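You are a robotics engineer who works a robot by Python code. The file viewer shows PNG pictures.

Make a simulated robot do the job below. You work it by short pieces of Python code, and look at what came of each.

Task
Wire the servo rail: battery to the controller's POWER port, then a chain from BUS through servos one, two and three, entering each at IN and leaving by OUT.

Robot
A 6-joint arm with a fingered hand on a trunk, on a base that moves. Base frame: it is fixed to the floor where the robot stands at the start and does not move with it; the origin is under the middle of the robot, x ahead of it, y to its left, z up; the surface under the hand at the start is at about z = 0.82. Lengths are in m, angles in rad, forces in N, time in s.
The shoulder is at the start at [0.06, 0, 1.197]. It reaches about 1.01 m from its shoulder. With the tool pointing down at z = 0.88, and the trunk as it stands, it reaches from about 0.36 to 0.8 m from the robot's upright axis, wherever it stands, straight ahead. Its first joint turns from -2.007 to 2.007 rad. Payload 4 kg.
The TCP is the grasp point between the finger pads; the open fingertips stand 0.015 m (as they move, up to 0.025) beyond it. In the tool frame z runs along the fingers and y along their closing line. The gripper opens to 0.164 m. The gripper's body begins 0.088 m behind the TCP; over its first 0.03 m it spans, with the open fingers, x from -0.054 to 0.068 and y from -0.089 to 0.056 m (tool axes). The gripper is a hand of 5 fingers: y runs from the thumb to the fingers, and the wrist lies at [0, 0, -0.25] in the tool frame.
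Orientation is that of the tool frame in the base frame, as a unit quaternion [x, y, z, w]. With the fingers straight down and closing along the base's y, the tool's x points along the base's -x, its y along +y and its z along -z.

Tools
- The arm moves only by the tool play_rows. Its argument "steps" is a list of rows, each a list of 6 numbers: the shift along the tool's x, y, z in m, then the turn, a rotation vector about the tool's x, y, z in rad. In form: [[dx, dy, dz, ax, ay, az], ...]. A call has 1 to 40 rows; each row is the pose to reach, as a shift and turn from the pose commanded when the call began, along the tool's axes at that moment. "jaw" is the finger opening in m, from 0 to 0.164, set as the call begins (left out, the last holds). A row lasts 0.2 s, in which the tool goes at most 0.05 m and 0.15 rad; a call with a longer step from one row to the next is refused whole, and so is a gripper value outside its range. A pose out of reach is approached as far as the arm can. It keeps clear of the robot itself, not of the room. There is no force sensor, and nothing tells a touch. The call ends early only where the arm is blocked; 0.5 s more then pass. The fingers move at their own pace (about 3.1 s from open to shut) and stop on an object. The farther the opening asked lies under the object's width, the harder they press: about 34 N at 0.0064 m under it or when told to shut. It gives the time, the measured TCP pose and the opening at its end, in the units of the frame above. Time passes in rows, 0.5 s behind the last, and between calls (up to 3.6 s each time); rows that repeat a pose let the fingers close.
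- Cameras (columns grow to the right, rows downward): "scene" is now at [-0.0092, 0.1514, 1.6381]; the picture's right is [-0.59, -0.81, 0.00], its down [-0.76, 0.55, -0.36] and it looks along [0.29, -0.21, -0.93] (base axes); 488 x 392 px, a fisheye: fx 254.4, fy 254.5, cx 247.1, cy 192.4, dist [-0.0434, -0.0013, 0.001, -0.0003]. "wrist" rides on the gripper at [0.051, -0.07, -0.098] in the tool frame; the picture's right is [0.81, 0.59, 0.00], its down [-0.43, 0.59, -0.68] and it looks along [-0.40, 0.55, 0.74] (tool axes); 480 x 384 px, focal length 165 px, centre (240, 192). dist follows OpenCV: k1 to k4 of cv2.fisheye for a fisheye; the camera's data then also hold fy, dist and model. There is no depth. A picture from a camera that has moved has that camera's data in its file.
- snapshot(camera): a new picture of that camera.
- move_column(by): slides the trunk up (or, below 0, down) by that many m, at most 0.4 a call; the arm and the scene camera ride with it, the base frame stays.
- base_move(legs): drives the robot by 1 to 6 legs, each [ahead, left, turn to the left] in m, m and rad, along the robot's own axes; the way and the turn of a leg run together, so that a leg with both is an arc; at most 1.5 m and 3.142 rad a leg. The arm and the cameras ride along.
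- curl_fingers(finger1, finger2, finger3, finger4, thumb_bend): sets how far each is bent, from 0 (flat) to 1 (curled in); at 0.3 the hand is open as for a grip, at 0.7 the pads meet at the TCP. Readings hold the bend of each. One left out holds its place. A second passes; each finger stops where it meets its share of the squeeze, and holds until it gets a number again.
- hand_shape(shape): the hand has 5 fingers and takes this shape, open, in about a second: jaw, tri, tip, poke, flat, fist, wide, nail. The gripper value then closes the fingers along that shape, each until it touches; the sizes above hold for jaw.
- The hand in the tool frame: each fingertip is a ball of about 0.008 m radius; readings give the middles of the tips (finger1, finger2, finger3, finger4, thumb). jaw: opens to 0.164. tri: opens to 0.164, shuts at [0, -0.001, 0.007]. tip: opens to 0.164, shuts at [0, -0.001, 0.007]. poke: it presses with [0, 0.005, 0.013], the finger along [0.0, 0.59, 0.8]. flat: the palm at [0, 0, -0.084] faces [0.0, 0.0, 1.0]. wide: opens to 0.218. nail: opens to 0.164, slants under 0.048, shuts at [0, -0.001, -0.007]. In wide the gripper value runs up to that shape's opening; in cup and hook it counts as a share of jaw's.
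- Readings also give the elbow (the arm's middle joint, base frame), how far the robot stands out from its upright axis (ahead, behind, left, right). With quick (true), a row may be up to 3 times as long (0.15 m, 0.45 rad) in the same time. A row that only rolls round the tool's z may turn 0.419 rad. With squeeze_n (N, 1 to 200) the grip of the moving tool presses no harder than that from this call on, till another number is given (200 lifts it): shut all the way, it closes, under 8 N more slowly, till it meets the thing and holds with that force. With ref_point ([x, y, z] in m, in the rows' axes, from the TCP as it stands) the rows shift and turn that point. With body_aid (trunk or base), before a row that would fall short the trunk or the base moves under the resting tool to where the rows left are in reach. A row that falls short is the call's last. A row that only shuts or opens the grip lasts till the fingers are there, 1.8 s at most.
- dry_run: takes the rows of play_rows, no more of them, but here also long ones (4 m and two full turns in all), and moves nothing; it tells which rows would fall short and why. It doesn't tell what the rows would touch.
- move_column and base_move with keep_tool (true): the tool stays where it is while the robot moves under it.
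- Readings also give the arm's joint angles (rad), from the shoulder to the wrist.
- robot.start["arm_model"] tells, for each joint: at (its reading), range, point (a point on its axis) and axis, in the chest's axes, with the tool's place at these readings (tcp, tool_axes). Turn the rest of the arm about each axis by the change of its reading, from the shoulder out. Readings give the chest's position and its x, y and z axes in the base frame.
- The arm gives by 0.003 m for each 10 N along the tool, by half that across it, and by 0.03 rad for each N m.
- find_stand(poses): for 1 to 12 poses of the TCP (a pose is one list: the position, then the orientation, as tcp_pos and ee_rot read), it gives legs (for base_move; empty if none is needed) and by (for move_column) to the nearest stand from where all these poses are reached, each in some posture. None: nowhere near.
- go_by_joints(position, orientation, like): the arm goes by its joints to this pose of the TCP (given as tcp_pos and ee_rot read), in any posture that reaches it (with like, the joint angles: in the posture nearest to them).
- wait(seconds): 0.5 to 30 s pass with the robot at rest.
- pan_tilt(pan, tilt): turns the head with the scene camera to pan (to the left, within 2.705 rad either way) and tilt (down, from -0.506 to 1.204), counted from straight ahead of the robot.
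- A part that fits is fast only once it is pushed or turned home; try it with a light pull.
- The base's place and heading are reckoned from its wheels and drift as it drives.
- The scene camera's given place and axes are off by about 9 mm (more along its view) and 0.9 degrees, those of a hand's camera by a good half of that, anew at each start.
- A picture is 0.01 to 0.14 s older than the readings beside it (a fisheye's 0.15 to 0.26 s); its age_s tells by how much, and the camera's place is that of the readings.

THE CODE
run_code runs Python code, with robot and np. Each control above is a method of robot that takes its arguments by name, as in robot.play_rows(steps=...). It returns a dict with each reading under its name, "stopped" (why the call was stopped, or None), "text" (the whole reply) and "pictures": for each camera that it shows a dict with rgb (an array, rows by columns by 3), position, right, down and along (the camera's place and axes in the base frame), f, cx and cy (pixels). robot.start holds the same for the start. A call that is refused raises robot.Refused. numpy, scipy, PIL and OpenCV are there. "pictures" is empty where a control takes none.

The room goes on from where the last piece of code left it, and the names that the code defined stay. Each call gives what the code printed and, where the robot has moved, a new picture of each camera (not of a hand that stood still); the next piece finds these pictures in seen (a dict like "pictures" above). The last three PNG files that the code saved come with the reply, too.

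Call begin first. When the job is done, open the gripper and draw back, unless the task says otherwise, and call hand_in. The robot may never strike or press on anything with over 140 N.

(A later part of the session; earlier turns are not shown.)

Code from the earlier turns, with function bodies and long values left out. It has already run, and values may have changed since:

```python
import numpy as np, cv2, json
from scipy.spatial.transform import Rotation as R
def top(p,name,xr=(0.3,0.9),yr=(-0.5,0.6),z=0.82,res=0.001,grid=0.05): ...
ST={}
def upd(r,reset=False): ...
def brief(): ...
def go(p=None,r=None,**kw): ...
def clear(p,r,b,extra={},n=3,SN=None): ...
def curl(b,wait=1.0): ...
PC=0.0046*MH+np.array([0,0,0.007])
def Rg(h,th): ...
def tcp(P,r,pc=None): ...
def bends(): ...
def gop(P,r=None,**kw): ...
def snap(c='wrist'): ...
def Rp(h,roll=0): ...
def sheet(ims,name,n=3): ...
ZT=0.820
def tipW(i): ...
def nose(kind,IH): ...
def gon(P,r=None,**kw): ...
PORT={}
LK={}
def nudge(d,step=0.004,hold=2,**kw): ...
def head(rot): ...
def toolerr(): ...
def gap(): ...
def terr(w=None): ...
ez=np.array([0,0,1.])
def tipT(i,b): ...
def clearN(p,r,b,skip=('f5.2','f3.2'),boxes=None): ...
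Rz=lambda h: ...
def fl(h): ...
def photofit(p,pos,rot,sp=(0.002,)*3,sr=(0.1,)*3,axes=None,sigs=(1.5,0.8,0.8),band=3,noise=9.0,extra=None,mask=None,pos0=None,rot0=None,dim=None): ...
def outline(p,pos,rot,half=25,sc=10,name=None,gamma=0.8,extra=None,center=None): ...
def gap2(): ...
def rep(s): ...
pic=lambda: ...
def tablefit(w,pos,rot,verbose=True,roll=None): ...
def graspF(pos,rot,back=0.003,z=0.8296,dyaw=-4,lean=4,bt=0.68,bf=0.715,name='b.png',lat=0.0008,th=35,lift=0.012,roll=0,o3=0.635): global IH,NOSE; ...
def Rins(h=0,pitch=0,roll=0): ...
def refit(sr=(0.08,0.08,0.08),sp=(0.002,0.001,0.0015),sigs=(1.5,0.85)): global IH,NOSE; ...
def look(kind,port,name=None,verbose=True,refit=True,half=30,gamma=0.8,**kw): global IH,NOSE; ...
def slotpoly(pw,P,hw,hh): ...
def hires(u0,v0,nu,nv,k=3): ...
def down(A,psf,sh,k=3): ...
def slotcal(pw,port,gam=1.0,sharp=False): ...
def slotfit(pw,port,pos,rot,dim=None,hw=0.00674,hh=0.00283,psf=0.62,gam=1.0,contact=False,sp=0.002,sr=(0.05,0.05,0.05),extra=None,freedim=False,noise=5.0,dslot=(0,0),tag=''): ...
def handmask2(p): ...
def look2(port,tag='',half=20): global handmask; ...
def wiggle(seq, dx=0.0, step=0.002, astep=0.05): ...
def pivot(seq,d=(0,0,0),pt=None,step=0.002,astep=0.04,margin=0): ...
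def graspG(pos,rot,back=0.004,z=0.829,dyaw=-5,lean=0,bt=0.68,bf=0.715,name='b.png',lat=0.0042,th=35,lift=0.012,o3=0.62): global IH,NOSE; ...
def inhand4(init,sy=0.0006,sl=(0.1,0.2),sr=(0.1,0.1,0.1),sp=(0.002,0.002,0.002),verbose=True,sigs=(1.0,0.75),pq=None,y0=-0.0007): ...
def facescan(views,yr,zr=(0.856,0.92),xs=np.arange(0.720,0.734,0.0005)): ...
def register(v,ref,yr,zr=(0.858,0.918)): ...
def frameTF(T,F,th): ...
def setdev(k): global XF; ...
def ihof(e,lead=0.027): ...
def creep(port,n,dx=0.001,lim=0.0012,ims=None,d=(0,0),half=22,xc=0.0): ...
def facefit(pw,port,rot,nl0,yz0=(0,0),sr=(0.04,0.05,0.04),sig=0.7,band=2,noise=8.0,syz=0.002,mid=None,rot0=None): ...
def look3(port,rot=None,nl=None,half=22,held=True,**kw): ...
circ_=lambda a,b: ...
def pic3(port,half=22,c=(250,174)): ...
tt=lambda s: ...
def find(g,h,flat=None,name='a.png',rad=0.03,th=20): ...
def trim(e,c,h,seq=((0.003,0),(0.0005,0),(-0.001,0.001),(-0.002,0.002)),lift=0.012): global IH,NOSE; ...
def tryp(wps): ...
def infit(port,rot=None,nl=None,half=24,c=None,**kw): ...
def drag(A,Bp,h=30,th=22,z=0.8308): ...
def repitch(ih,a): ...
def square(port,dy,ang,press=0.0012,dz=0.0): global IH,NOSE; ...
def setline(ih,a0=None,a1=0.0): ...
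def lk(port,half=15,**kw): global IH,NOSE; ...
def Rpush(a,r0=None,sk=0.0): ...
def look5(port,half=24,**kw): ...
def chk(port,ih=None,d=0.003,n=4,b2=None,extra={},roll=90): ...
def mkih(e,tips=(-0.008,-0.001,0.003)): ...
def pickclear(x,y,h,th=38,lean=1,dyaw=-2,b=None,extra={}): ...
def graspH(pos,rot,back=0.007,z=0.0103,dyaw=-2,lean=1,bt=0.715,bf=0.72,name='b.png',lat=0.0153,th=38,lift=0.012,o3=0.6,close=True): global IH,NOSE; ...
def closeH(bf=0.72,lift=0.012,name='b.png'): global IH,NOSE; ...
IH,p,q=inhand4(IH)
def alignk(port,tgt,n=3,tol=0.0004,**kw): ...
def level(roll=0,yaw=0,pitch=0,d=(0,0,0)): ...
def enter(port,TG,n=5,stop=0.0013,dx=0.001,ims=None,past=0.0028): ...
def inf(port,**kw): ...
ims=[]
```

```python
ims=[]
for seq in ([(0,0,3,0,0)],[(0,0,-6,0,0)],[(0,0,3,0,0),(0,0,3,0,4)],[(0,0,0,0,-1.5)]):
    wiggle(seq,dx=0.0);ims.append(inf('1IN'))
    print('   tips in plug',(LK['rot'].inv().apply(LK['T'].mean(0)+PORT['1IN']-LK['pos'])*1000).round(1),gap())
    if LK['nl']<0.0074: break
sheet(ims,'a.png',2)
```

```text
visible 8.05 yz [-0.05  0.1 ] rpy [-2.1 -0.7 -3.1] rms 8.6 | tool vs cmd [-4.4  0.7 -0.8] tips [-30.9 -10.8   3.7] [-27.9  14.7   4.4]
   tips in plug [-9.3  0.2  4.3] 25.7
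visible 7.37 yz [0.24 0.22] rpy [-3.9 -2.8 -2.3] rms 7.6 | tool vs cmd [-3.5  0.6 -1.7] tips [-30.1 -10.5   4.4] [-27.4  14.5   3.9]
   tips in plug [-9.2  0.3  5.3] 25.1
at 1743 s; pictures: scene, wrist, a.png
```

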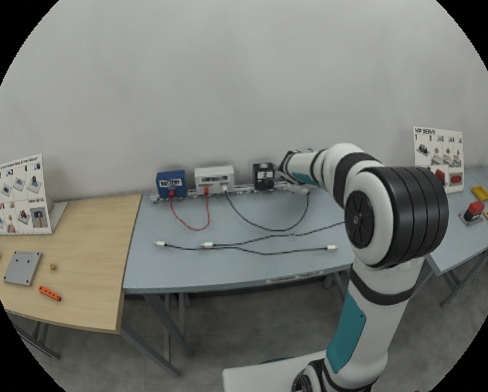

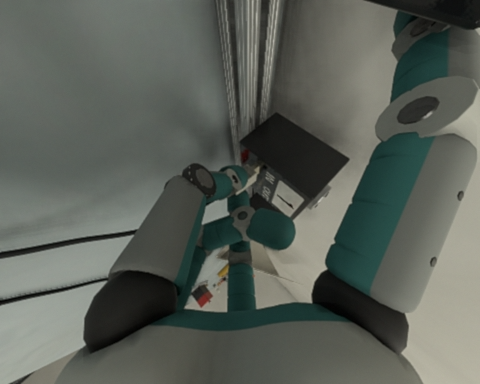

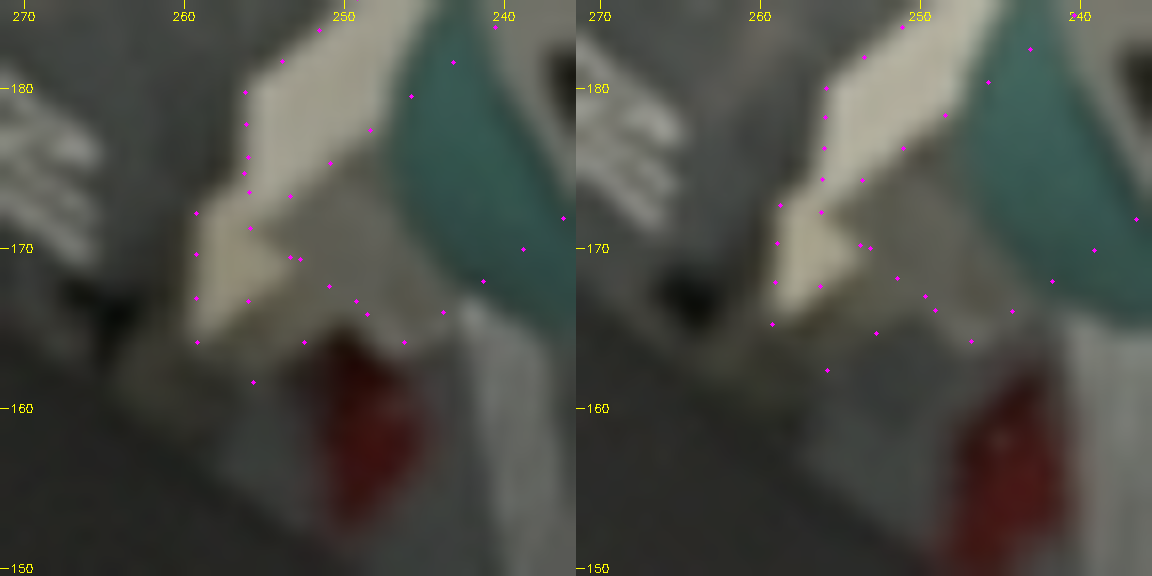

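```python
ims=[]
for seq,dx in (([(0,0,0,0,0)],0.0012),([(0,0,2.5,0,1),(0,0,0,0,1.5)],0.0008)):
    wiggle(seq,dx=dx);ims.append(inf('1IN'))
    print('   tips in plug',(LK['rot'].inv().apply(LK['T'].mean(0)+PORT['1IN']-LK['pos'])*1000).round(1),gap())
    if LK['nl']<0.0064: break
sheet(ims,'a.png',2)
```

```text
visible 7.34 yz [0.42 0.29] rpy [-3.9 -2.9 -2.5] rms 7.1 | tool vs cmd [-4.4  0.7 -1.7] tips [-29.4 -10.1   4. ] [-27.1  14.5   3.9]
   tips in plug [-8.7  0.2  5.1] 24.7
visible 6.94 yz [0.38 0.31] rpy [-3.8 -1.7 -2.2] rms 7.6 | tool vs cmd [-4.4  0.1 -1.5] tips [-28.3 -11.4   4.2] [-26.6  13.2   4.1]
   tips in plug [-8.4 -0.9  4.6] 24.7
at 1745 s; pictures: scene, wrist, a.png
```

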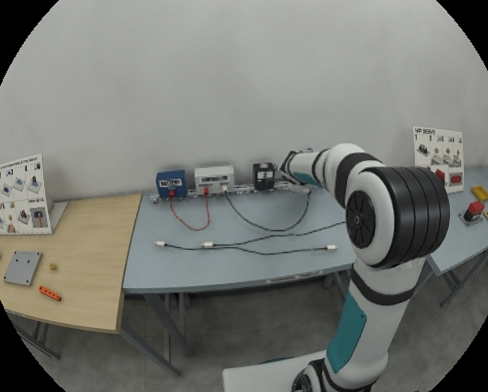

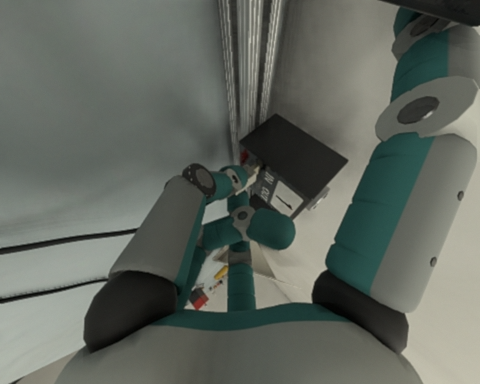

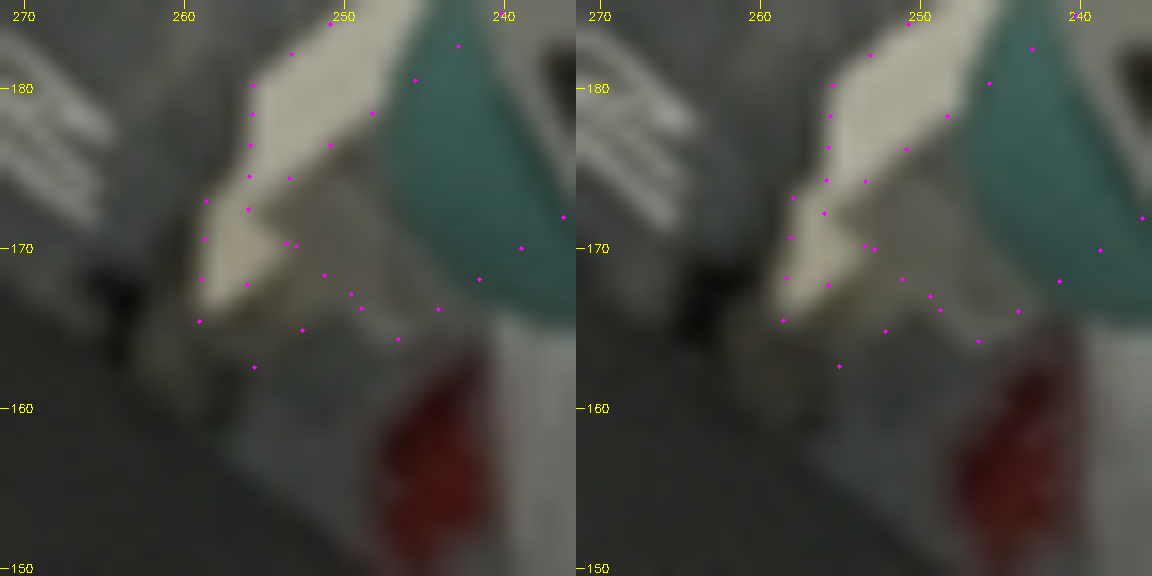

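```python
ims=[]
for seq,dx in (([(0,0,2.5,0,1),(0,0,-1.5,0,-1),(0,0,2,0,1),(0,0,0,0,0)],0.0008),([(0,0,2.5,0,1),(0,0,-1.5,0,-1),(0,0,0,0,0)],0.0005)):
    wiggle(seq,dx=dx);ims.append(inf('1IN'))
    print('   tips in plug',(LK['rot'].inv().apply(LK['T'].mean(0)+PORT['1IN']-LK['pos'])*1000).round(1),gap())
    if LK['nl']<0.0064: break
sheet(ims,'a.png',2)
tp_,tr=LK['tp'],LK['tr'];P=PORT['1IN']
w_=lambda i,b:((tp_+tr.apply(tipT(i,b))-P)*1000).round(1)
print([w_(2,b) for b in (0.58,0.6,0.68)],[w_(4,b) for b in (0.65,0.67,0.70)],(LK['pos']-P)*1000,ST['r']['joint angles'])
```

```text
visible 6.59 yz [0.5  0.28] rpy [-3.4 -2.  -1.7] rms 6.7 | tool vs cmd [-4.3  0.2 -1.6] tips [-27.4 -11.4   4.1] [-25.7  13.2   4. ]
   tips in plug [-7.8 -0.7  4.6] 24.7
visible 6.22 yz [0.66 0.41] rpy [-3.5 -1.1 -0.5] rms 7.1 | tool vs cmd [-4.   0.2 -1. ] tips [-27.1 -11.6   3.9] [-24.9  13.2   4.6]
   tips in plug [-7.7 -0.3  4.3] 24.9
[array([-31.5, -21.6,  14.9]), array([-30.4, -17.7,  13.8]), array([-25.7,  -3.6,   9.4])] [array([-25.6,  22.2,  -5.8]), array([-24.9,  19.2,  -3.2]), array([-23.9,  14.6,   0.8])] [-18.2129   0.8196   0.0573] [0.056, 0.22, 0.0, 1.885, -0.956, 0.456, 1.831]
at 1748 s; pictures: scene, wrist, a.png
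```

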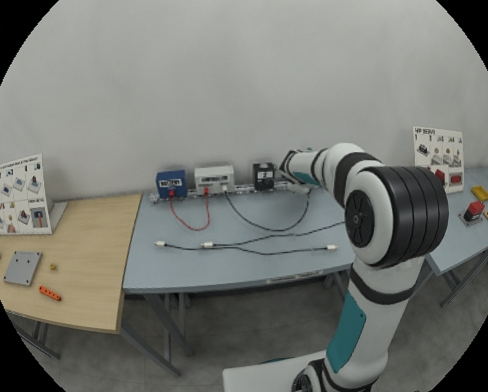

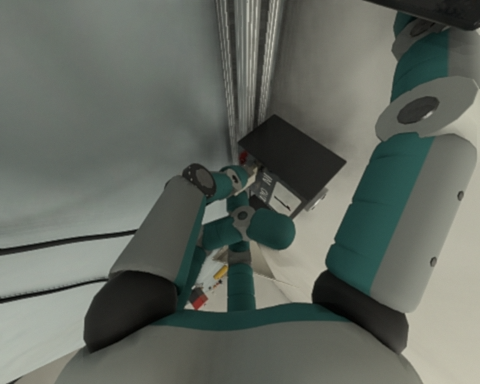

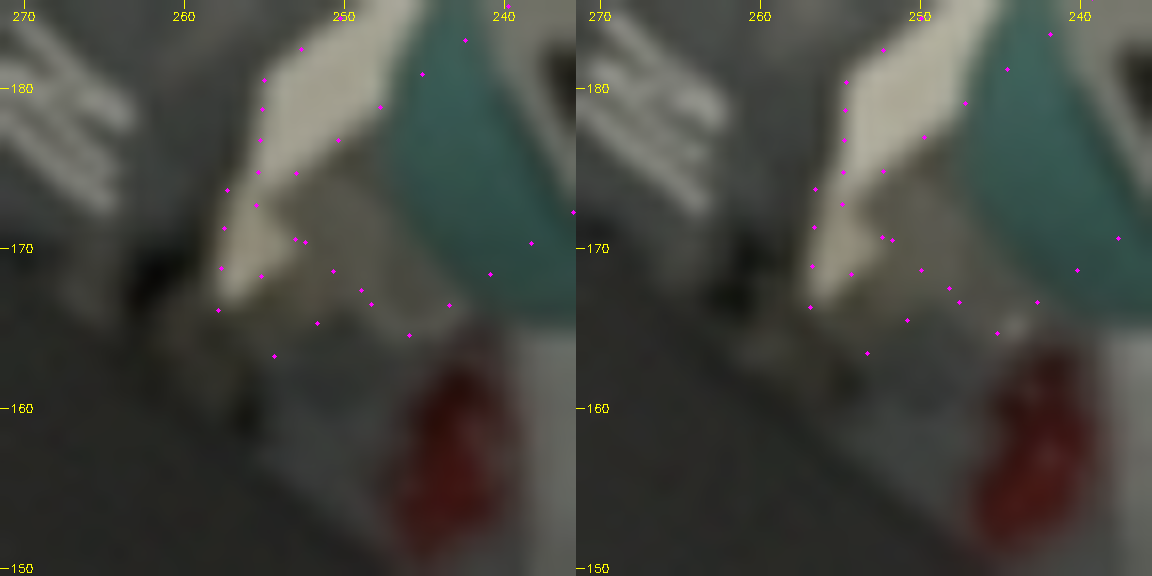

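```python
print(clearN(ST['cp'],ST['cR'],bends()),ST['r']['bend'])
nudge([-0.0012,0,0])
curl([None,None,0.585,None,0.66],0)
infit('1IN',half=26,c=(250,175),syz=0.0003);sheet([LK['im']],'a.png',1)
P=PORT['1IN']
for a in (0,8,16,24):
    r=Rpush(a);L=r.apply(tipT(4,0.70)-tipT(2,0.66))
    b=bends();b[2]=0.68;b[4]=0.71
    print(a,(L/np.linalg.norm(L)).round(2),r.apply([0,0,1]).round(2),[(float(x[0]),x[1],x[2]) for x in clear(tcp(P+[-0.031,0,0],r),r,b)],tryp([(tcp(P+[-0.042,0,0],r),r),(tcp(P+[-0.028,0,0],r),r)]))
```

```text
[(np.float64(2.2), 's2', 'f1.1'), (np.float64(20.6), 'wall', 'f1.2'), (np.float64(30.5), 's1', 'f4.2'), (np.float64(43.8), 'rail', 'f5.1')] [0.09, 0.11, 0.62, 1.0, 0.68]
visible 5.86 yz [0.08 0.29] rpy [-4.5 -2.3 -0.8] rms 7.7 | tool vs cmd [-2.5 -0.5 -0.5] tips [-30.9 -26.2  14.7] [-24.7  19.5  -3.5]
0 [ 0.    0.92 -0.4 ] [ 0.63 -0.32 -0.7 ] [(3.9, 's2', 'f1.2'), (21.0, 's1', 'f3.2'), (29.5, 'wall', 'f2.2')] every row is in reach
8 [ 0.    0.96 -0.27] [ 0.63 -0.22 -0.74] [(9.4, 's2', 'f1.2'), (21.0, 's1', 'f3.2'), (29.5, 'wall', 'f2.2')] every row is in reach
16 [-0.    0.99 -0.13] [ 0.63 -0.11 -0.77] [(15.8, 's1', 'f2.2'), (16.6, 's2', 'f1.2'), (29.5, 'wall', 'f2.2')] every row is in reach
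24 [0.   1.   0.01] [ 0.63 -0.01 -0.77] [(9.7, 's1', 'f2.2'), (26.8, 's2', 'f1.2'), (29.5, 'wall', 'f2.2')] every row is in reach
at 1750 s; pictures: scene, wrist, a.png
```

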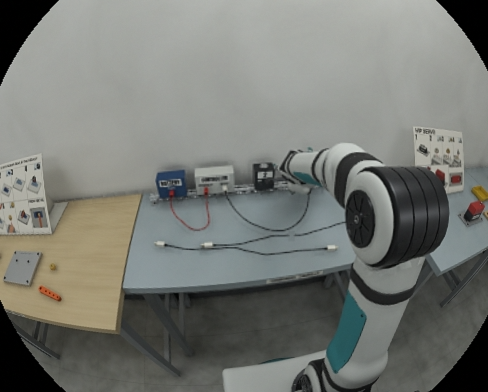

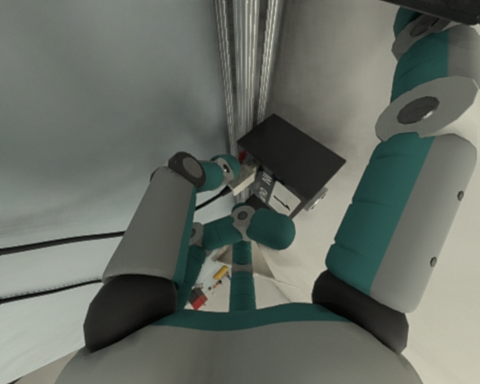

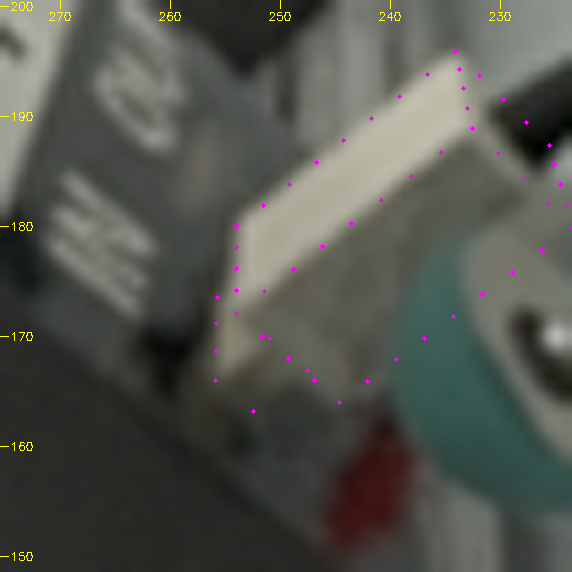

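```python
def look6(port,half=24,**kw):
    nl=infit(port,**{'half':half,'syz':0.00008,'c':(250,172),**kw});pos,rot=LK['pos'],LK['rot'];pc=rot.inv().apply(LK['tp']+LK['tr'].apply(PC)-pos);LK['pc']=pc;LK['rpy']=rot.as_euler('xyz',degrees=True);print('    PC in plug',(pc*1000).round(1),gap());return LK['im']
def toboot(port,r):
    te=toolerr();rear=LK['pos']+LK['rot'].apply([-0.0225,0,0]);pc=ST['cp']+ST['cR'].apply(PC)
    gop(np.r_[rear[0]-te[0],pc[1:]],ST['cR'],step=0.005,quiet=True,margin=0)
    gop(rear-te,r,step=0.004,astep=0.06,hold=2,quiet=True,margin=0)
    return look6(port)
curl([None,None,None,None,0.64],0)
ims=[toboot('1IN',Rpush(16))]
sheet(ims,'a.png',1)
```

```text
visible 5.85 yz [-0.14  0.33] rpy [-6.3 -2.6 -1.2] rms 9.0 | tool vs cmd [-2.4 -1.1 -1.4] tips [-43.3 -29.7  -0.2] [-43.6  18.7  -7.8]
    PC in plug [-23.6   0.2  -1.7] 49.0
at 1754 s; pictures: scene, wrist, a.png
```

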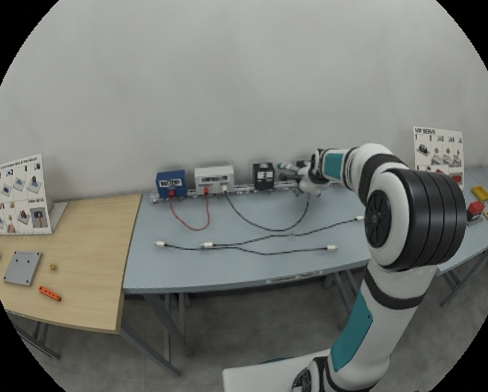

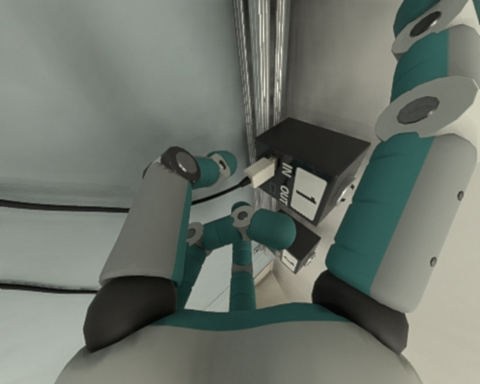

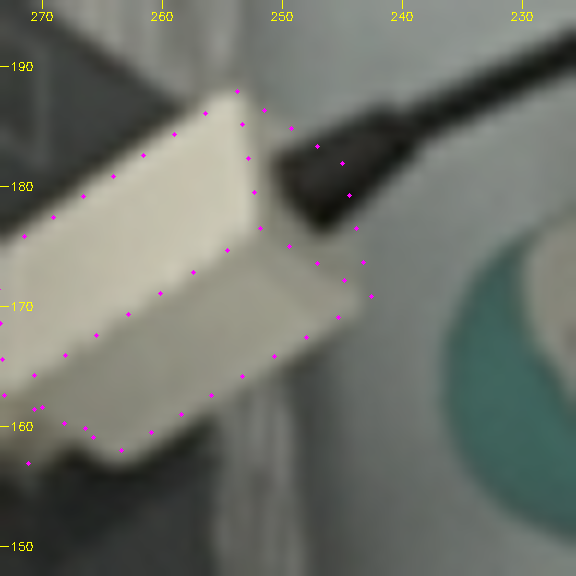

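```python
def push6(port,ims,n=9,maxlag=0.0052,z0=(0.0,0.0)):
    l0=LK['l0'];last=LK['nl']
    for i in range(n):
        pe=np.radians(LK['rpy'][1]-z0[0]);ye=np.radians(LK['rpy'][2]-z0[1])
        nudge([0.002,np.clip(0.015*ye,-0.001,0.001),np.clip(-0.015*pe,-0.001,0.001)]);ims.append(look6(port,c=(258,170)))
        lag=l0-toolerr()[0]
        if lag>maxlag: print('lag',round(lag*1000,1));break
def closeboot(port,ims):
    nudge(LK['rot'].apply(np.array([-0.022,0,0])-LK['pc'])*0.9)
    curl([None,None,0.645,None,0.67],0);curl([None,None,0.70,None,0.70],0.5)
    ims.append(look6(port,c=(258,170)));LK['l0']=toolerr()[0]
ims=[];closeboot('1IN',ims);push6('1IN',ims)
sheet(ims[-6:],'a.png',3)
```

```text
visible 6.27 yz [-0.08  0.21] rpy [-5.9 -1.1 -2.8] rms 8.3 | tool vs cmd [-3.6 -0.9 -1.6] tips [-39.   -7.7   1.7] [-40.1   9.1  -2.2]
    PC in plug [-22.9  -0.9  -1.3] 17.3
visible 6.60 yz [-0.11  0.24] rpy [-6.1 -0.1 -2.2] rms 8.8 | tool vs cmd [-5.  -1.3 -2. ] tips [-38.5  -8.8   1.6] [-39.5   8.   -2.3]
    PC in plug [-22.   -1.4  -2.3] 17.3
visible 5.85 yz [-0.07  0.16] rpy [-6.  -1.7 -1.5] rms 8.0 | tool vs cmd [-6.1 -0.9 -2.6] tips [-37.6  -8.9   1. ] [-38.6   7.9  -2.9]
    PC in plug [-21.9  -1.1  -1.7] 17.3
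visible 4.96 yz [-0.11  0.19] rpy [-7.2 -0.9  0.2] rms 8.6 | tool vs cmd [-7.1 -1.2 -2.4] tips [-36.6  -9.7   1.6] [-37.7   7.1  -2.2]
    PC in plug [-21.8  -0.7  -1.5] 17.3
visible 1.61 yz [-0.05  0.18] rpy [-7.4 -0.1  1.2] rms 7.1 | tool vs cmd [-6.  -1.2 -1.8] tips [-33.4  -9.7   2.5] [-34.5   7.2  -1.4]
    PC in plug [-22.   -0.1  -1.2] 17.3
visible 0.67 yz [-0.05  0.18] rpy [-8.1 -0.2  0.9] rms 6.7 | tool vs cmd [-4.9 -1.7 -1.1] tips [-30.2  -9.7   2.6] [-31.8   8.3  -1.9]
    PC in plug [-19.8  -0.6  -0.4] 18.6
visible 0.47 yz [-0.07  0.19] rpy [-7.7  0.8  0.1] rms 6.8 | tool vs cmd [-6.5 -0.8 -1.1] tips [-29.9  -8.6   2.7] [-30.4   8.7  -1.4]
    PC in plug [-19.7   0.2  -0.8] 17.8
visible 0.46 yz [-0.09  0.21] rpy [-7.5  1.3 -0.4] rms 6.8 | tool vs cmd [-7.6 -0.8 -1.3] tips [-28.9  -8.5   2.2] [-30.6   9.3  -1.4]
    PC in plug [-18.7   0.   -1.6] 18.3
visible 0.50 yz [-0.06  0.16] rpy [-7.7 -0.4 -2.7] rms 6.6 | tool vs cmd [-8.9 -1.2 -0.5] tips [-30.1  -7.7  -0.2] [-29.9  10.   -1. ]
    PC in plug [-18.   -1.9  -0.4] 17.8
visible 0.48 yz [-0.08  0.2 ] rpy [-6.3  1.1 -1.9] rms 6.9 | tool vs cmd [-10.4  -0.9  -1.5] tips [-29.   -8.1   1.3] [-30.8   9.1  -0.6]
    PC in plug [-17.5  -1.6  -2. ] 17.4
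lag 6.5
at 1765 s; pictures: scene, wrist, a.png
```

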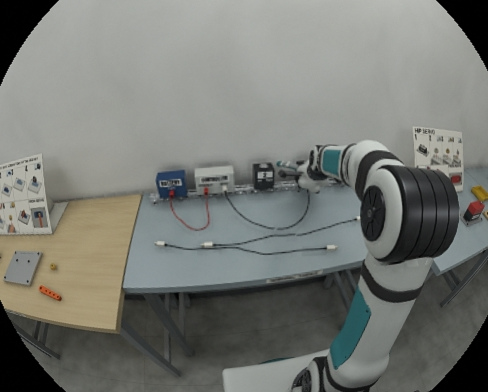

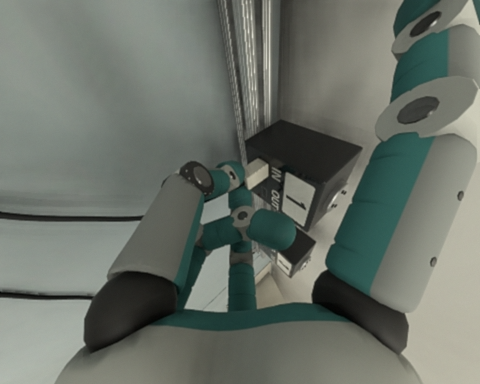

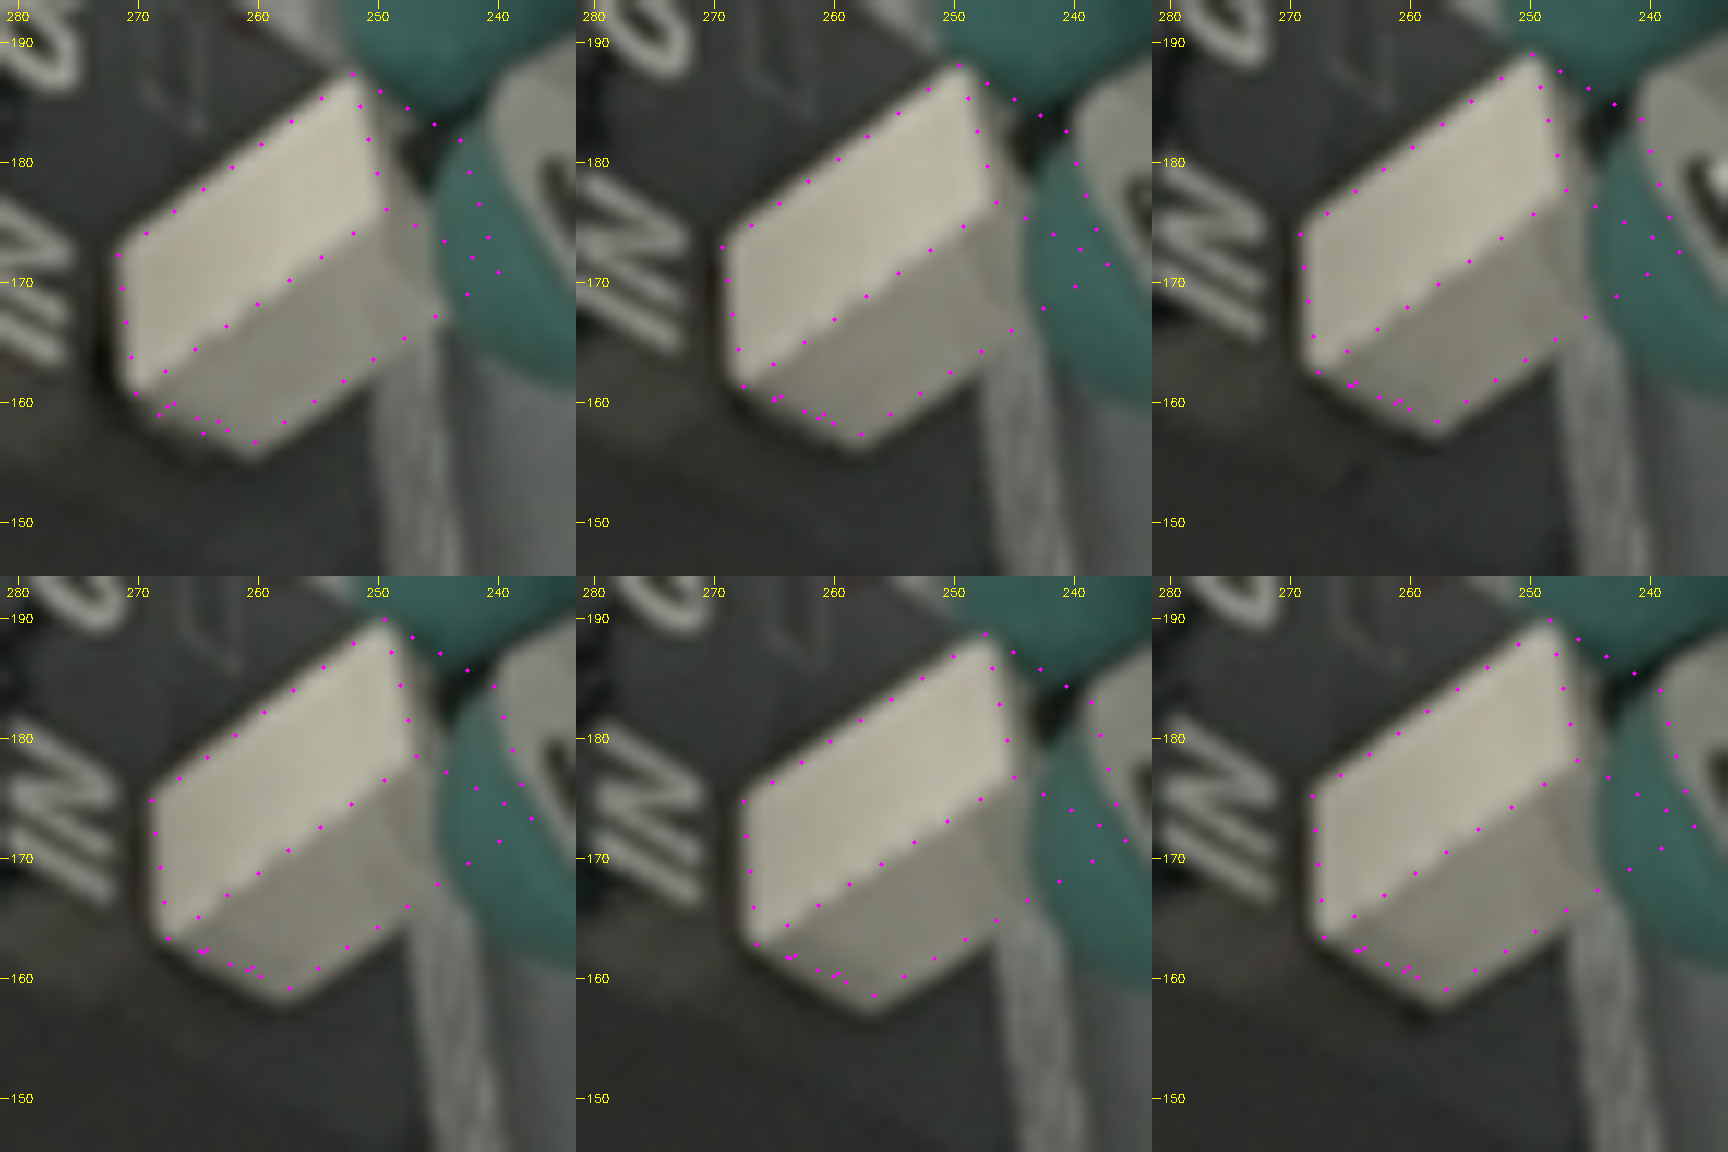

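```python
def finish6(port,free):
    ims=[];lag=free-toolerr()[0]
    nudge([-lag-0.0005,0,0]);ims.append(look6(port,c=(258,170)))
    nudge([-0.002,0,0]);ims.append(look6(port,c=(258,170)))
    curl([None,None,0.60,None,0.65],0.5);ims.append(look6(port,c=(258,170)))
    sheet(ims,'a.png',3)
finish6('1IN',-0.0025)
```

```text
visible 0.31 yz [-0.1   0.22] rpy [-5.9  2.2  0.1] rms 6.6 | tool vs cmd [-5.2 -0.9 -0.8] tips [-28.8  -8.2   2.4] [-31.5   7.8  -0. ]
    PC in plug [-19.4  -0.6  -1.9] 16.5
visible 0.64 yz [-0.07  0.2 ] rpy [-6.4  1.2  0.1] rms 7.1 | tool vs cmd [-4.3 -0.9 -0.7] tips [-32.3  -9.1   1.6] [-31.    7.1  -1.8]
    PC in plug [-20.2  -0.7  -1.2] 16.7
visible 0.52 yz [-0.1   0.26] rpy [-5.7  0.7  0.2] rms 8.7 | tool vs cmd [-3.3 -1.1 -1. ] tips [-32.7 -28.9   1.8] [-33.7  16.2  -4.5]
    PC in plug [-19.3  -0.8  -1.3] 45.6
at 1768 s; pictures: scene, wrist, a.png
```

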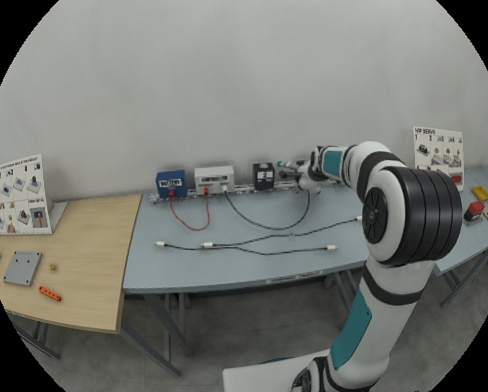

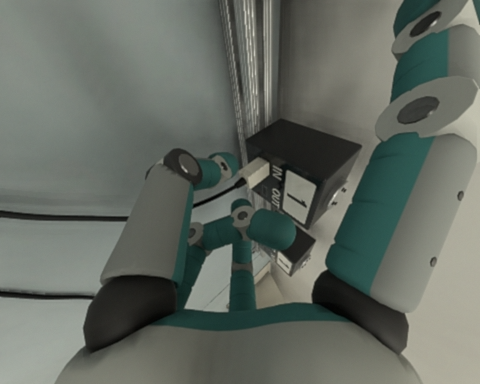

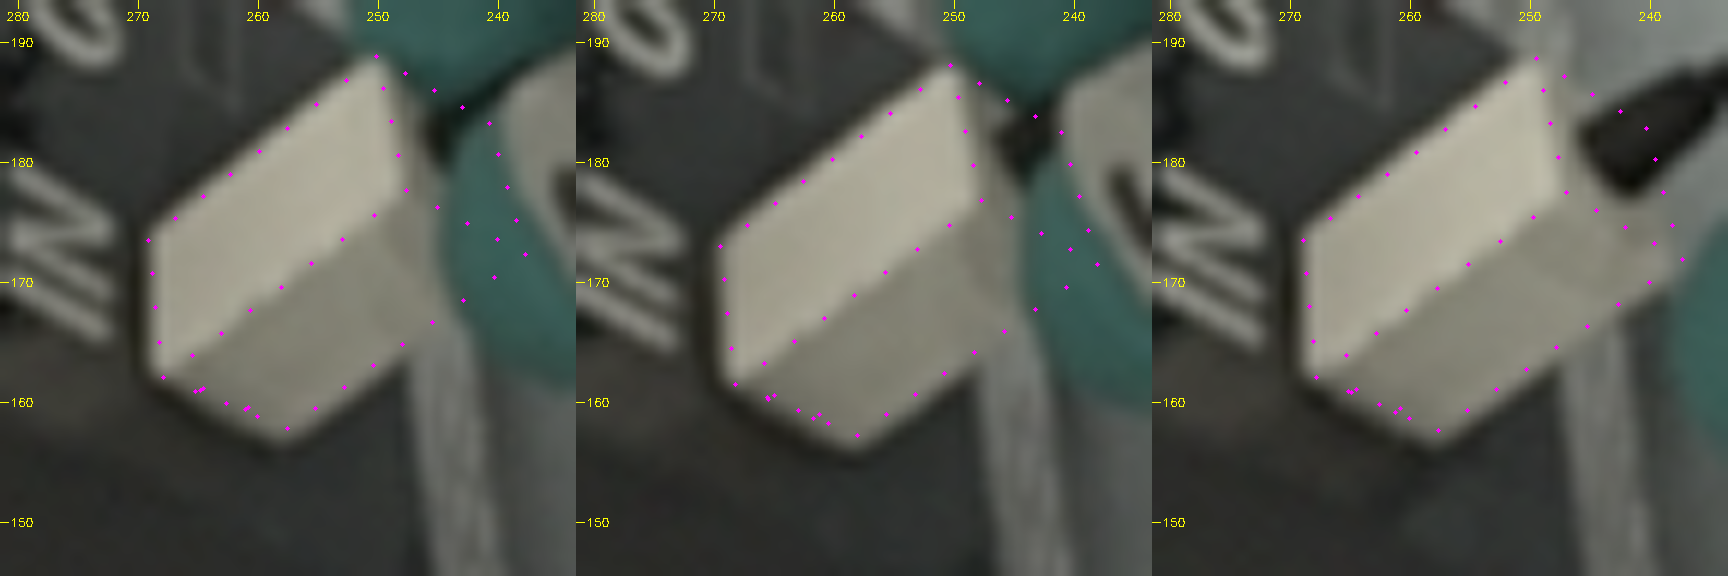

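```python
nudge([-0.015,0,0.015],step=0.006,hold=0)
nudge([-0.04,0,0.04],step=0.015,hold=0)
curl([None,0.61,None,None,None],0);curl([None,0.61,None,None,None],0)
r=Rg(-60,20);print(tryp([(tcp([0.55,-0.22,0.93],r),r)]))
gop([0.55,-0.22,0.93],r,hold=3)
w=snap();top(w,'b.png',xr=(0.38,0.76),yr=(-0.42,0.16),res=0.0006)
pos,rot=find([0.538,-0.287],-89)
print(pickclear(pos[0],pos[1],head(rot)),ST['r']['bend']);brief()
```

```text
every row is in reach
t 1776.0 p [ 0.5489 -0.2223  0.9378] err [-0.002  -0.0006 -0.0004] rerr [-0.0015 -0.0037 -0.0004] w 0.0967 stop None J [0.325, 0.075, 0.0, 1.742, -0.26, 1.068, 2.077]
[(0.177, False), (0.178, False), (0.178, False), (0.481, True), (0.481, True), (0.481, True)]
on edge [ 0.5382 -0.285   0.8273] -88.0
(63.8, 's1', 'cam') [0.09, 0.61, 0.6, 1.0, 0.62]
t 1778.6 p [ 0.538  -0.2757  0.8622] err [-0.0017 -0.0028 -0.002 ] rerr [0.0037 0.0011 0.0028] w 0.0958 stop None J [0.382, 0.243, 0.0, 1.723, -0.365, 1.066, 2.588]
at 1779 s; pictures: scene, wrist, b.png, a.png
```

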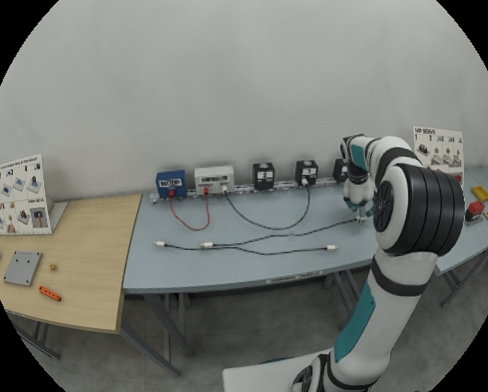

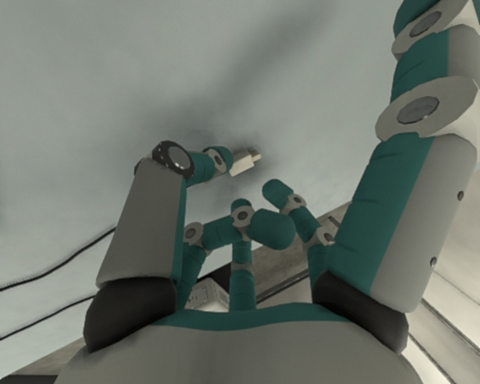

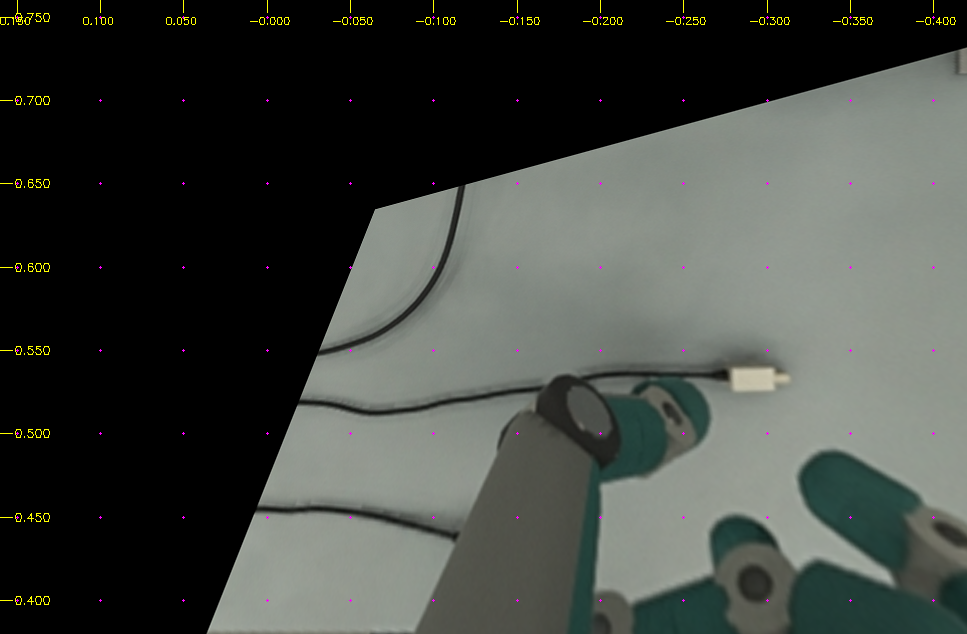

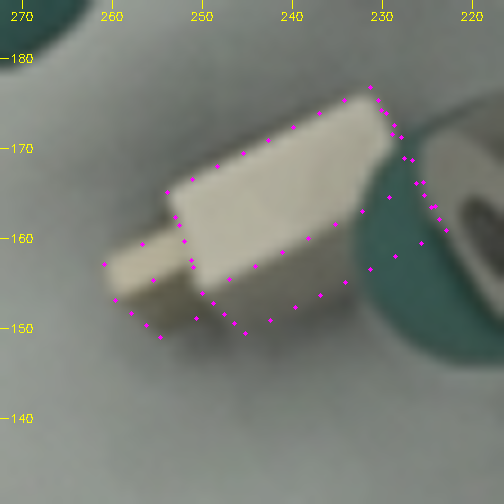

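```python
graspH(pos,rot,back=0.0065,z=0.0103)
brief()
```

```text
clear [(np.float64(9.9), 'table', 'f5.1'), (np.float64(64.2), 's1', 'cam')]
free [-5.2 16.3 25.8] [ -5.8 -18.9  26. ] [0.09, 0.61, 0.6, 1.0, 0.69] 35.2 [-0.4 -7.5  5.1]
track err [-2.2098 -1.5596 -1.7849] [-2.084  -1.6396 -1.5053]
err [-0.5113  0.4733  1.3942] tips [-8.3 17.6 11.4] [ -8.8 -17.6  11.7] [0.09, 0.61, 0.6, 1.0, 0.69] 35.2 [-0.4 -7.5  5.1]
raised [-7.3 18.6 11.2] [ -7.8 -16.5  11.4] [0.09, 0.61, 0.6, 1.0, 0.69] 35.2 [-0.4 -7.5  5.1]
raised [-7.5 19.5 12.1] [ -8.1 -15.7  12.3] [0.09, 0.61, 0.6, 1.0, 0.69] 35.2 [-0.4 -7.5  5.1]
raised [-7.8 20.3 14.5] [ -8.3 -14.9  14.7] [0.09, 0.61, 0.6, 1.0, 0.69] 35.2 [-0.4 -7.5  5.1]
plug moved [ 1.8209 -2.243  -0.5342]
t 1790.8 p [ 0.5522 -0.2763  0.8413] err [-0.0007 -0.0013 -0.0004] rerr [-0.0023 -0.0034  0.0011] w 0.0992 stop None J [0.236, 0.33, 0.0, 1.763, -0.763, 1.098, 2.798]
at 1791 s; pictures: scene, wrist, b.png
```

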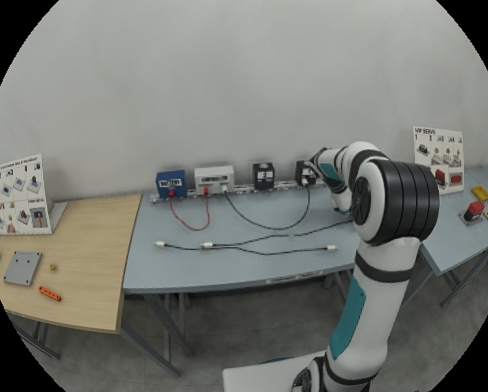

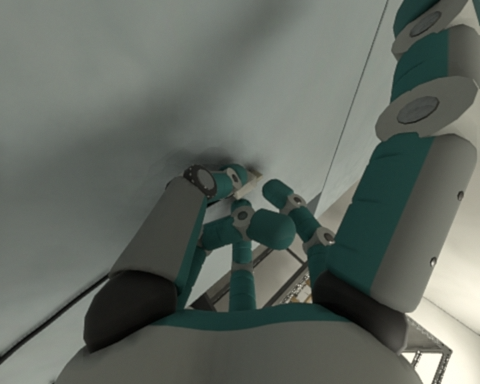

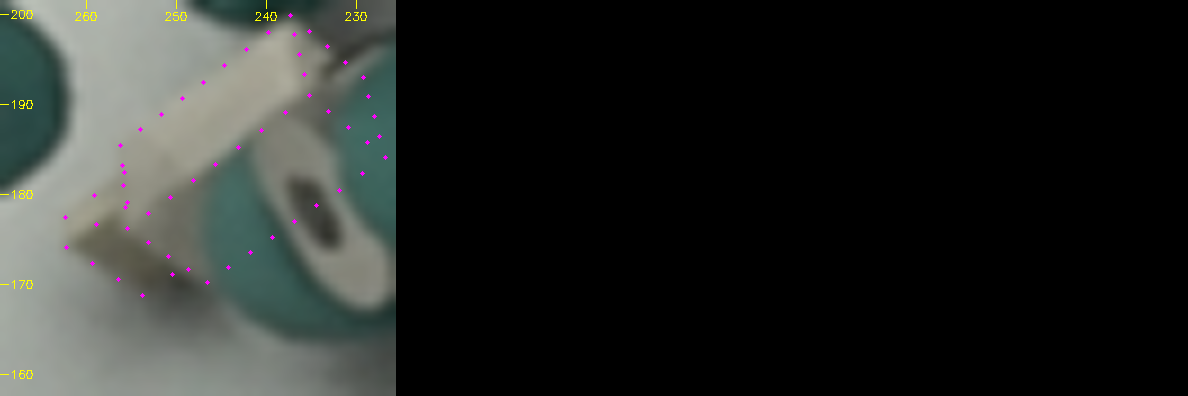

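```python
def graspH(pos,rot,back=0.0065,z=0.0103,dyaw=-2,lean=1,bt=0.715,bf=0.72,name='b.png',lat=0.0153,th=38,lift=0.012,o3=0.6,close=True):
    h=head(rot);f,l=fl(h)
    curl([None,None,o3,None,None],0);curl([None,None,None,None,bt],0.5)
    T=np.array([0,-0.0056,0.0053]);F=tipT(2,0.635)
    r=R.from_rotvec(-f*np.radians(lean))*Rz(h+dyaw)*frameTF(T,F,th);P=np.r_[pos[:2],ZT+z]-back*f+lat*l
    print('clear',clearN(tcp(P,r,T),r,bends())[:2])
    tt=lambda:[(np.array([f,l,ez])@(tipW(i)-np.r_[pos[:2],ZT])*1000).round(1) for i in (4,2)]+[ST['r']['bend'],gap(),(np.array(ST['r']['fingertips'][4])*1000).round(1)]
    g=lambda d,**k:go(tcp(P+d,r,T),r,quiet=True,**k)
    g([0,0,0.018]+0.001*l,hold=1,step=0.008);e1=terr();t0=list(ST['r']['fingertips'][4])
    g([0,0,0.0045]+0.001*l-e1,hold=2,margin=-3,step=0.004);e2=terr()
    e=0.4*e1+0.6*e2;print('track err',e1*1000,e2*1000)
    g(-e+0.0005*l,hold=2,margin=-5,step=0.003)
    w0=snap();e3=terr(w0)-e+0.0005*l;print('err',e3*1000,'tips',*tt())
    if e3[2]>0.0009 and list(ST['r']['fingertips'][4])==t0: nudge([0,0,-0.7*e3[2]],margin=-5);w0=snap();print('lowered',*tt())
    ok=list(ST['r']['fingertips'][4])==t0
    if not ok:
        nudge([0,0,0.0012]+0.0005*l,margin=-5);curl([None,None,None,None,bt],0.5);w0=snap();print('thumb moved; raised',*tt())
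    p0,r0,_=photofit(w0,pos,Rp(h,0),sp=(0.003,0.003,0.0005),sr=(0.02,0.02,0.06),sigs=(1.5,0.85));ims=[outline(w0,p0,r0,22,9)];print('plug moved',np.array([f,l,ez])@(p0-pos)*1000)
    LK.update(p0=p0,r0=r0,gims=ims)
    if close and ok: closeH(bf,lift,name)
    else: sheet(ims,name,3)
nudge([0,0,0.01],margin=-5)
graspH(pos,rot)
```

```text
clear [(np.float64(9.9), 'table', 'f5.1'), (np.float64(64.2), 's1', 'cam')]
track err [-2.6841 -0.4594 -2.2932] [-2.3135 -0.5923 -1.6407]
err [-0.3229 -0.918  -0.0915] tips [-5.6 17.7  8.9] [ -6.1 -17.5   9.2] [0.09, 0.61, 0.6, 1.0, 0.69] 35.2 [-0.4 -7.5  5.1]
plug moved [ 0.0647 -1.1191 -1.118 ]
tips [-6.1 18.4 12. ] [-2.6 -7.2 11.3] [0.09, 0.61, 0.63, 1.0, 0.7] 25.8
closed [ 0.543  -0.2872  0.8264] [  1.    3.2 -81.8]
in hand: tips in plug [-7.2  0.   4. ] line [ 1.4 -1.5] rpy [14.7  6.5  4.1] nose [29.3 -2.4 -7.5] rms 8.0 gap 26.2
in hand: tips in plug [-7.2  0.1  4. ] line [ 1.2 -1.6] rpy [14.8  6.7  3.9] nose [29.3 -2.5 -7.7] rms 7.9 gap 26.2
[0.09, 0.61, 0.63, 1.0, 0.7] [-10.1  15.8  11.2   0.6  -7.6   6.1]
at 1800 s; pictures: scene, wrist, b.png
```

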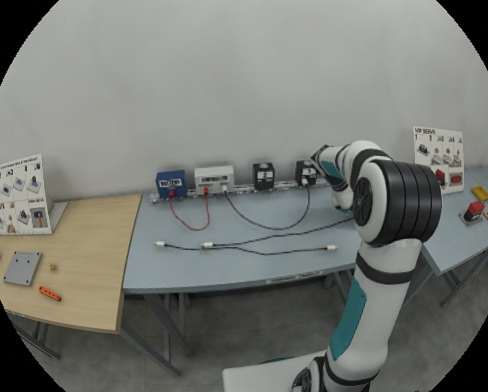

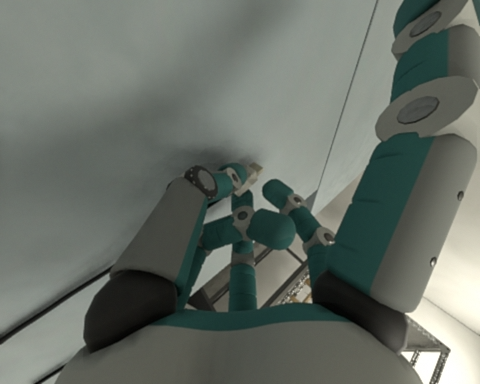

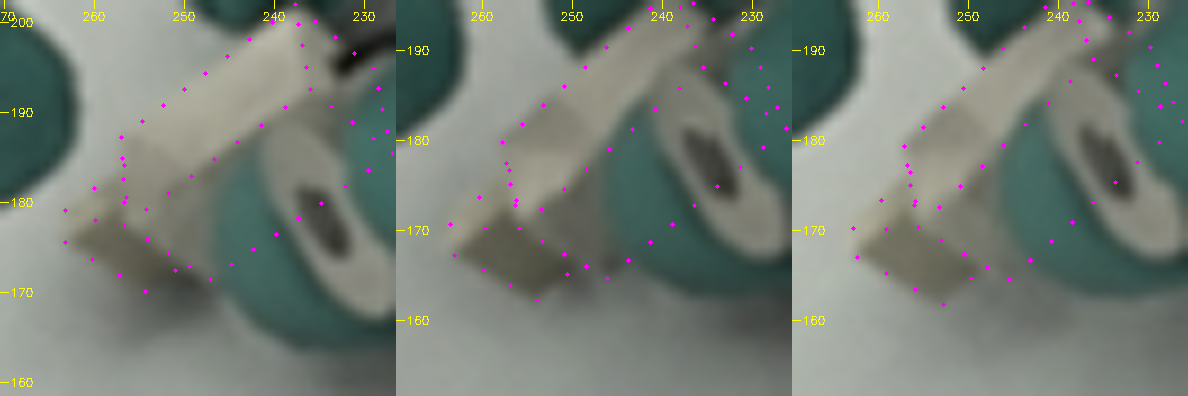

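```python
nudge([0,0,0.03],step=0.008,hold=1)
IH,p,q=inhand4(IH,sr=(0.15,0.06,0.1));NOSE=nose('w',IH)
def plugbox(port):
    P=PORT[port];return {port:([0.699,P[1]-0.007,P[2]-0.007],[0.726,P[1]+0.007,P[2]+0.007]),port+'c':([0.66,P[1]-0.004,0.835],[0.70,P[1]+0.012,P[2]+0.003])}
X1=plugbox('1IN')
for b2 in (0.45,0.48,0.52,0.62): print(b2,chk('1OUT',b2=b2,extra=X1))
for e in [(15,7,4),(20,7,4),(25,5,5),(25,7,10),(30,7,5)]: print(e,chk('1OUT',mkih(e),b2=0.48,extra=X1))
r=Rins(0,0,90);print(r.apply([0,0,1]))
```

```text
in hand: tips in plug [-6.3 -0.5  4.2] line [ 2.4 -1.6] rpy [14.7  3.5  4.4] nose [28.7 -1.7 -6.2] rms 7.9 gap 26.2
0.45 [(-9.9, 'rail', 'f2.2'), (3.1, 'table', 'f3.0'), (7.6, 's3', 'f2.0'), (20.1, 's1', 'f2.2')]
0.48 [(-7.2, 'rail', 'f2.2'), (3.1, 'table', 'f3.0'), (8.2, 's3', 'f2.0'), (16.2, 's1', 'f2.2')]
0.52 [(-1.6, 'rail', 'f2.2'), (3.1, 'table', 'f3.0'), (10.6, 's3', 'f2.0'), (11.0, 's1', 'f2.2')]
0.62 [(1.2, 's1', 'f2.2'), (3.1, 'table', 'f3.0'), (10.7, 'rail', 'f2.1'), (17.4, 's3', 'f1.0')]
(15, 7, 4) [(-4.7, 'rail', 'f2.2'), (3.4, 'table', 'f3.0'), (12.9, 's3', 'f2.0'), (15.9, 's1', 'f2.2')]
(20, 7, 4) [(-1.3, 'rail', 'f2.2'), (6.9, 'table', 'f3.0'), (12.4, 's3', 'f2.0'), (17.3, 's1', 'f2.2')]
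(25, 5, 5) [(1.0, 'rail', 'f2.2'), (10.7, 's3', 'f2.0'), (11.9, 'table', 'f3.0'), (17.5, 's1', 'f2.2')]
(25, 7, 10) [(-0.6, 'rail', 'f2.2'), (14.7, 'table', 'f3.0'), (15.2, 's3', 'f2.0'), (19.6, 's1', 'f2.2')]
(30, 7, 5) [(5.0, 'rail', 'f2.2'), (13.0, 's3', 'f2.0'), (15.1, 'table', 'f3.0'), (19.4, 's1', 'f2.2')]
[ 0.6206  0.7461 -0.2413]
at 1801 s; pictures: scene, wrist
```

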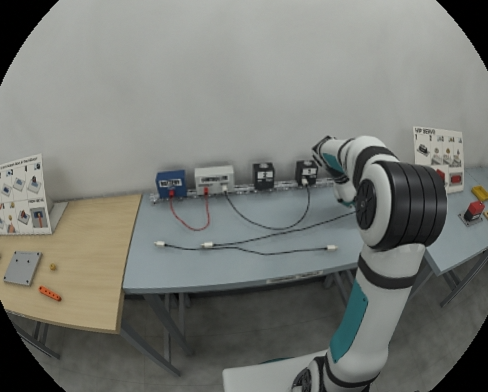

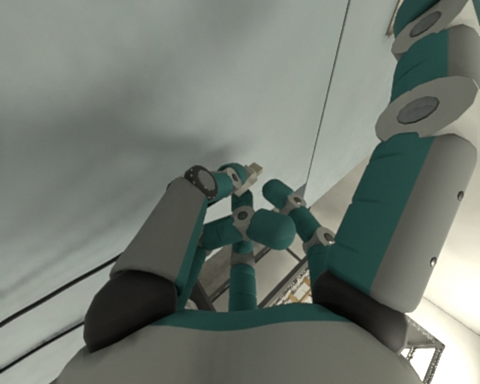

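```python
gon([0.60,-0.25,0.89],Rins(-40,0,15),step=0.012,astep=0.08,quiet=True,hold=2)
IH,p,q=inhand4(IH,sr=(0.15,0.06,0.1));NOSE=nose('w',IH);print((q['tips'][[2,4]].ravel()*1000).round(1))
curl([None,0.5,None,None,None],0.5)
IH,p,q=inhand4(IH,sr=(0.15,0.06,0.1));NOSE=nose('w',IH);print((q['tips'][[2,4]].ravel()*1000).round(1))
upd(robot.wait(seconds=5))
IH,p,q=inhand4(IH,sr=(0.15,0.06,0.1));NOSE=nose('w',IH);print((q['tips'][[2,4]].ravel()*1000).round(1))
outline(q,*IH,22,12,'a.png');brief()
```

```text
in hand: tips in plug [-6.5 -0.6  4. ] line [ 2.2 -0.5] rpy [13.6  3.2  4.1] nose [28.9 -1.9 -5.8] rms 6.3 gap 26.2
[-10.1  15.8  11.2   0.6  -7.6   6.1]
in hand: tips in plug [-5.9 -0.7  3. ] line [5.4 0.8] rpy [17.7  1.4  6. ] nose [28.4 -1.9 -4.2] rms 5.7 gap 25.5
[-11.2  15.7  12.2   0.7  -5.9   5.7]
in hand: tips in plug [-5.9 -0.7  3. ] line [5.8 0.9] rpy [17.6  1.2  6.4] nose [28.4 -1.8 -4.2] rms 5.3 gap 25.5
[-11.2  15.7  12.2   0.7  -5.9   5.7]
t 1809.9 p [ 0.5787 -0.2294  0.9034] err [-0.0012 -0.0014  0.0006] rerr [ 0.0009 -0.0044 -0.0013] w 0.0994 stop None J [0.295, 0.003, 0.0, 2.016, -0.545, 0.569, 2.126]
at 1810 s; pictures: scene, wrist, a.png
```

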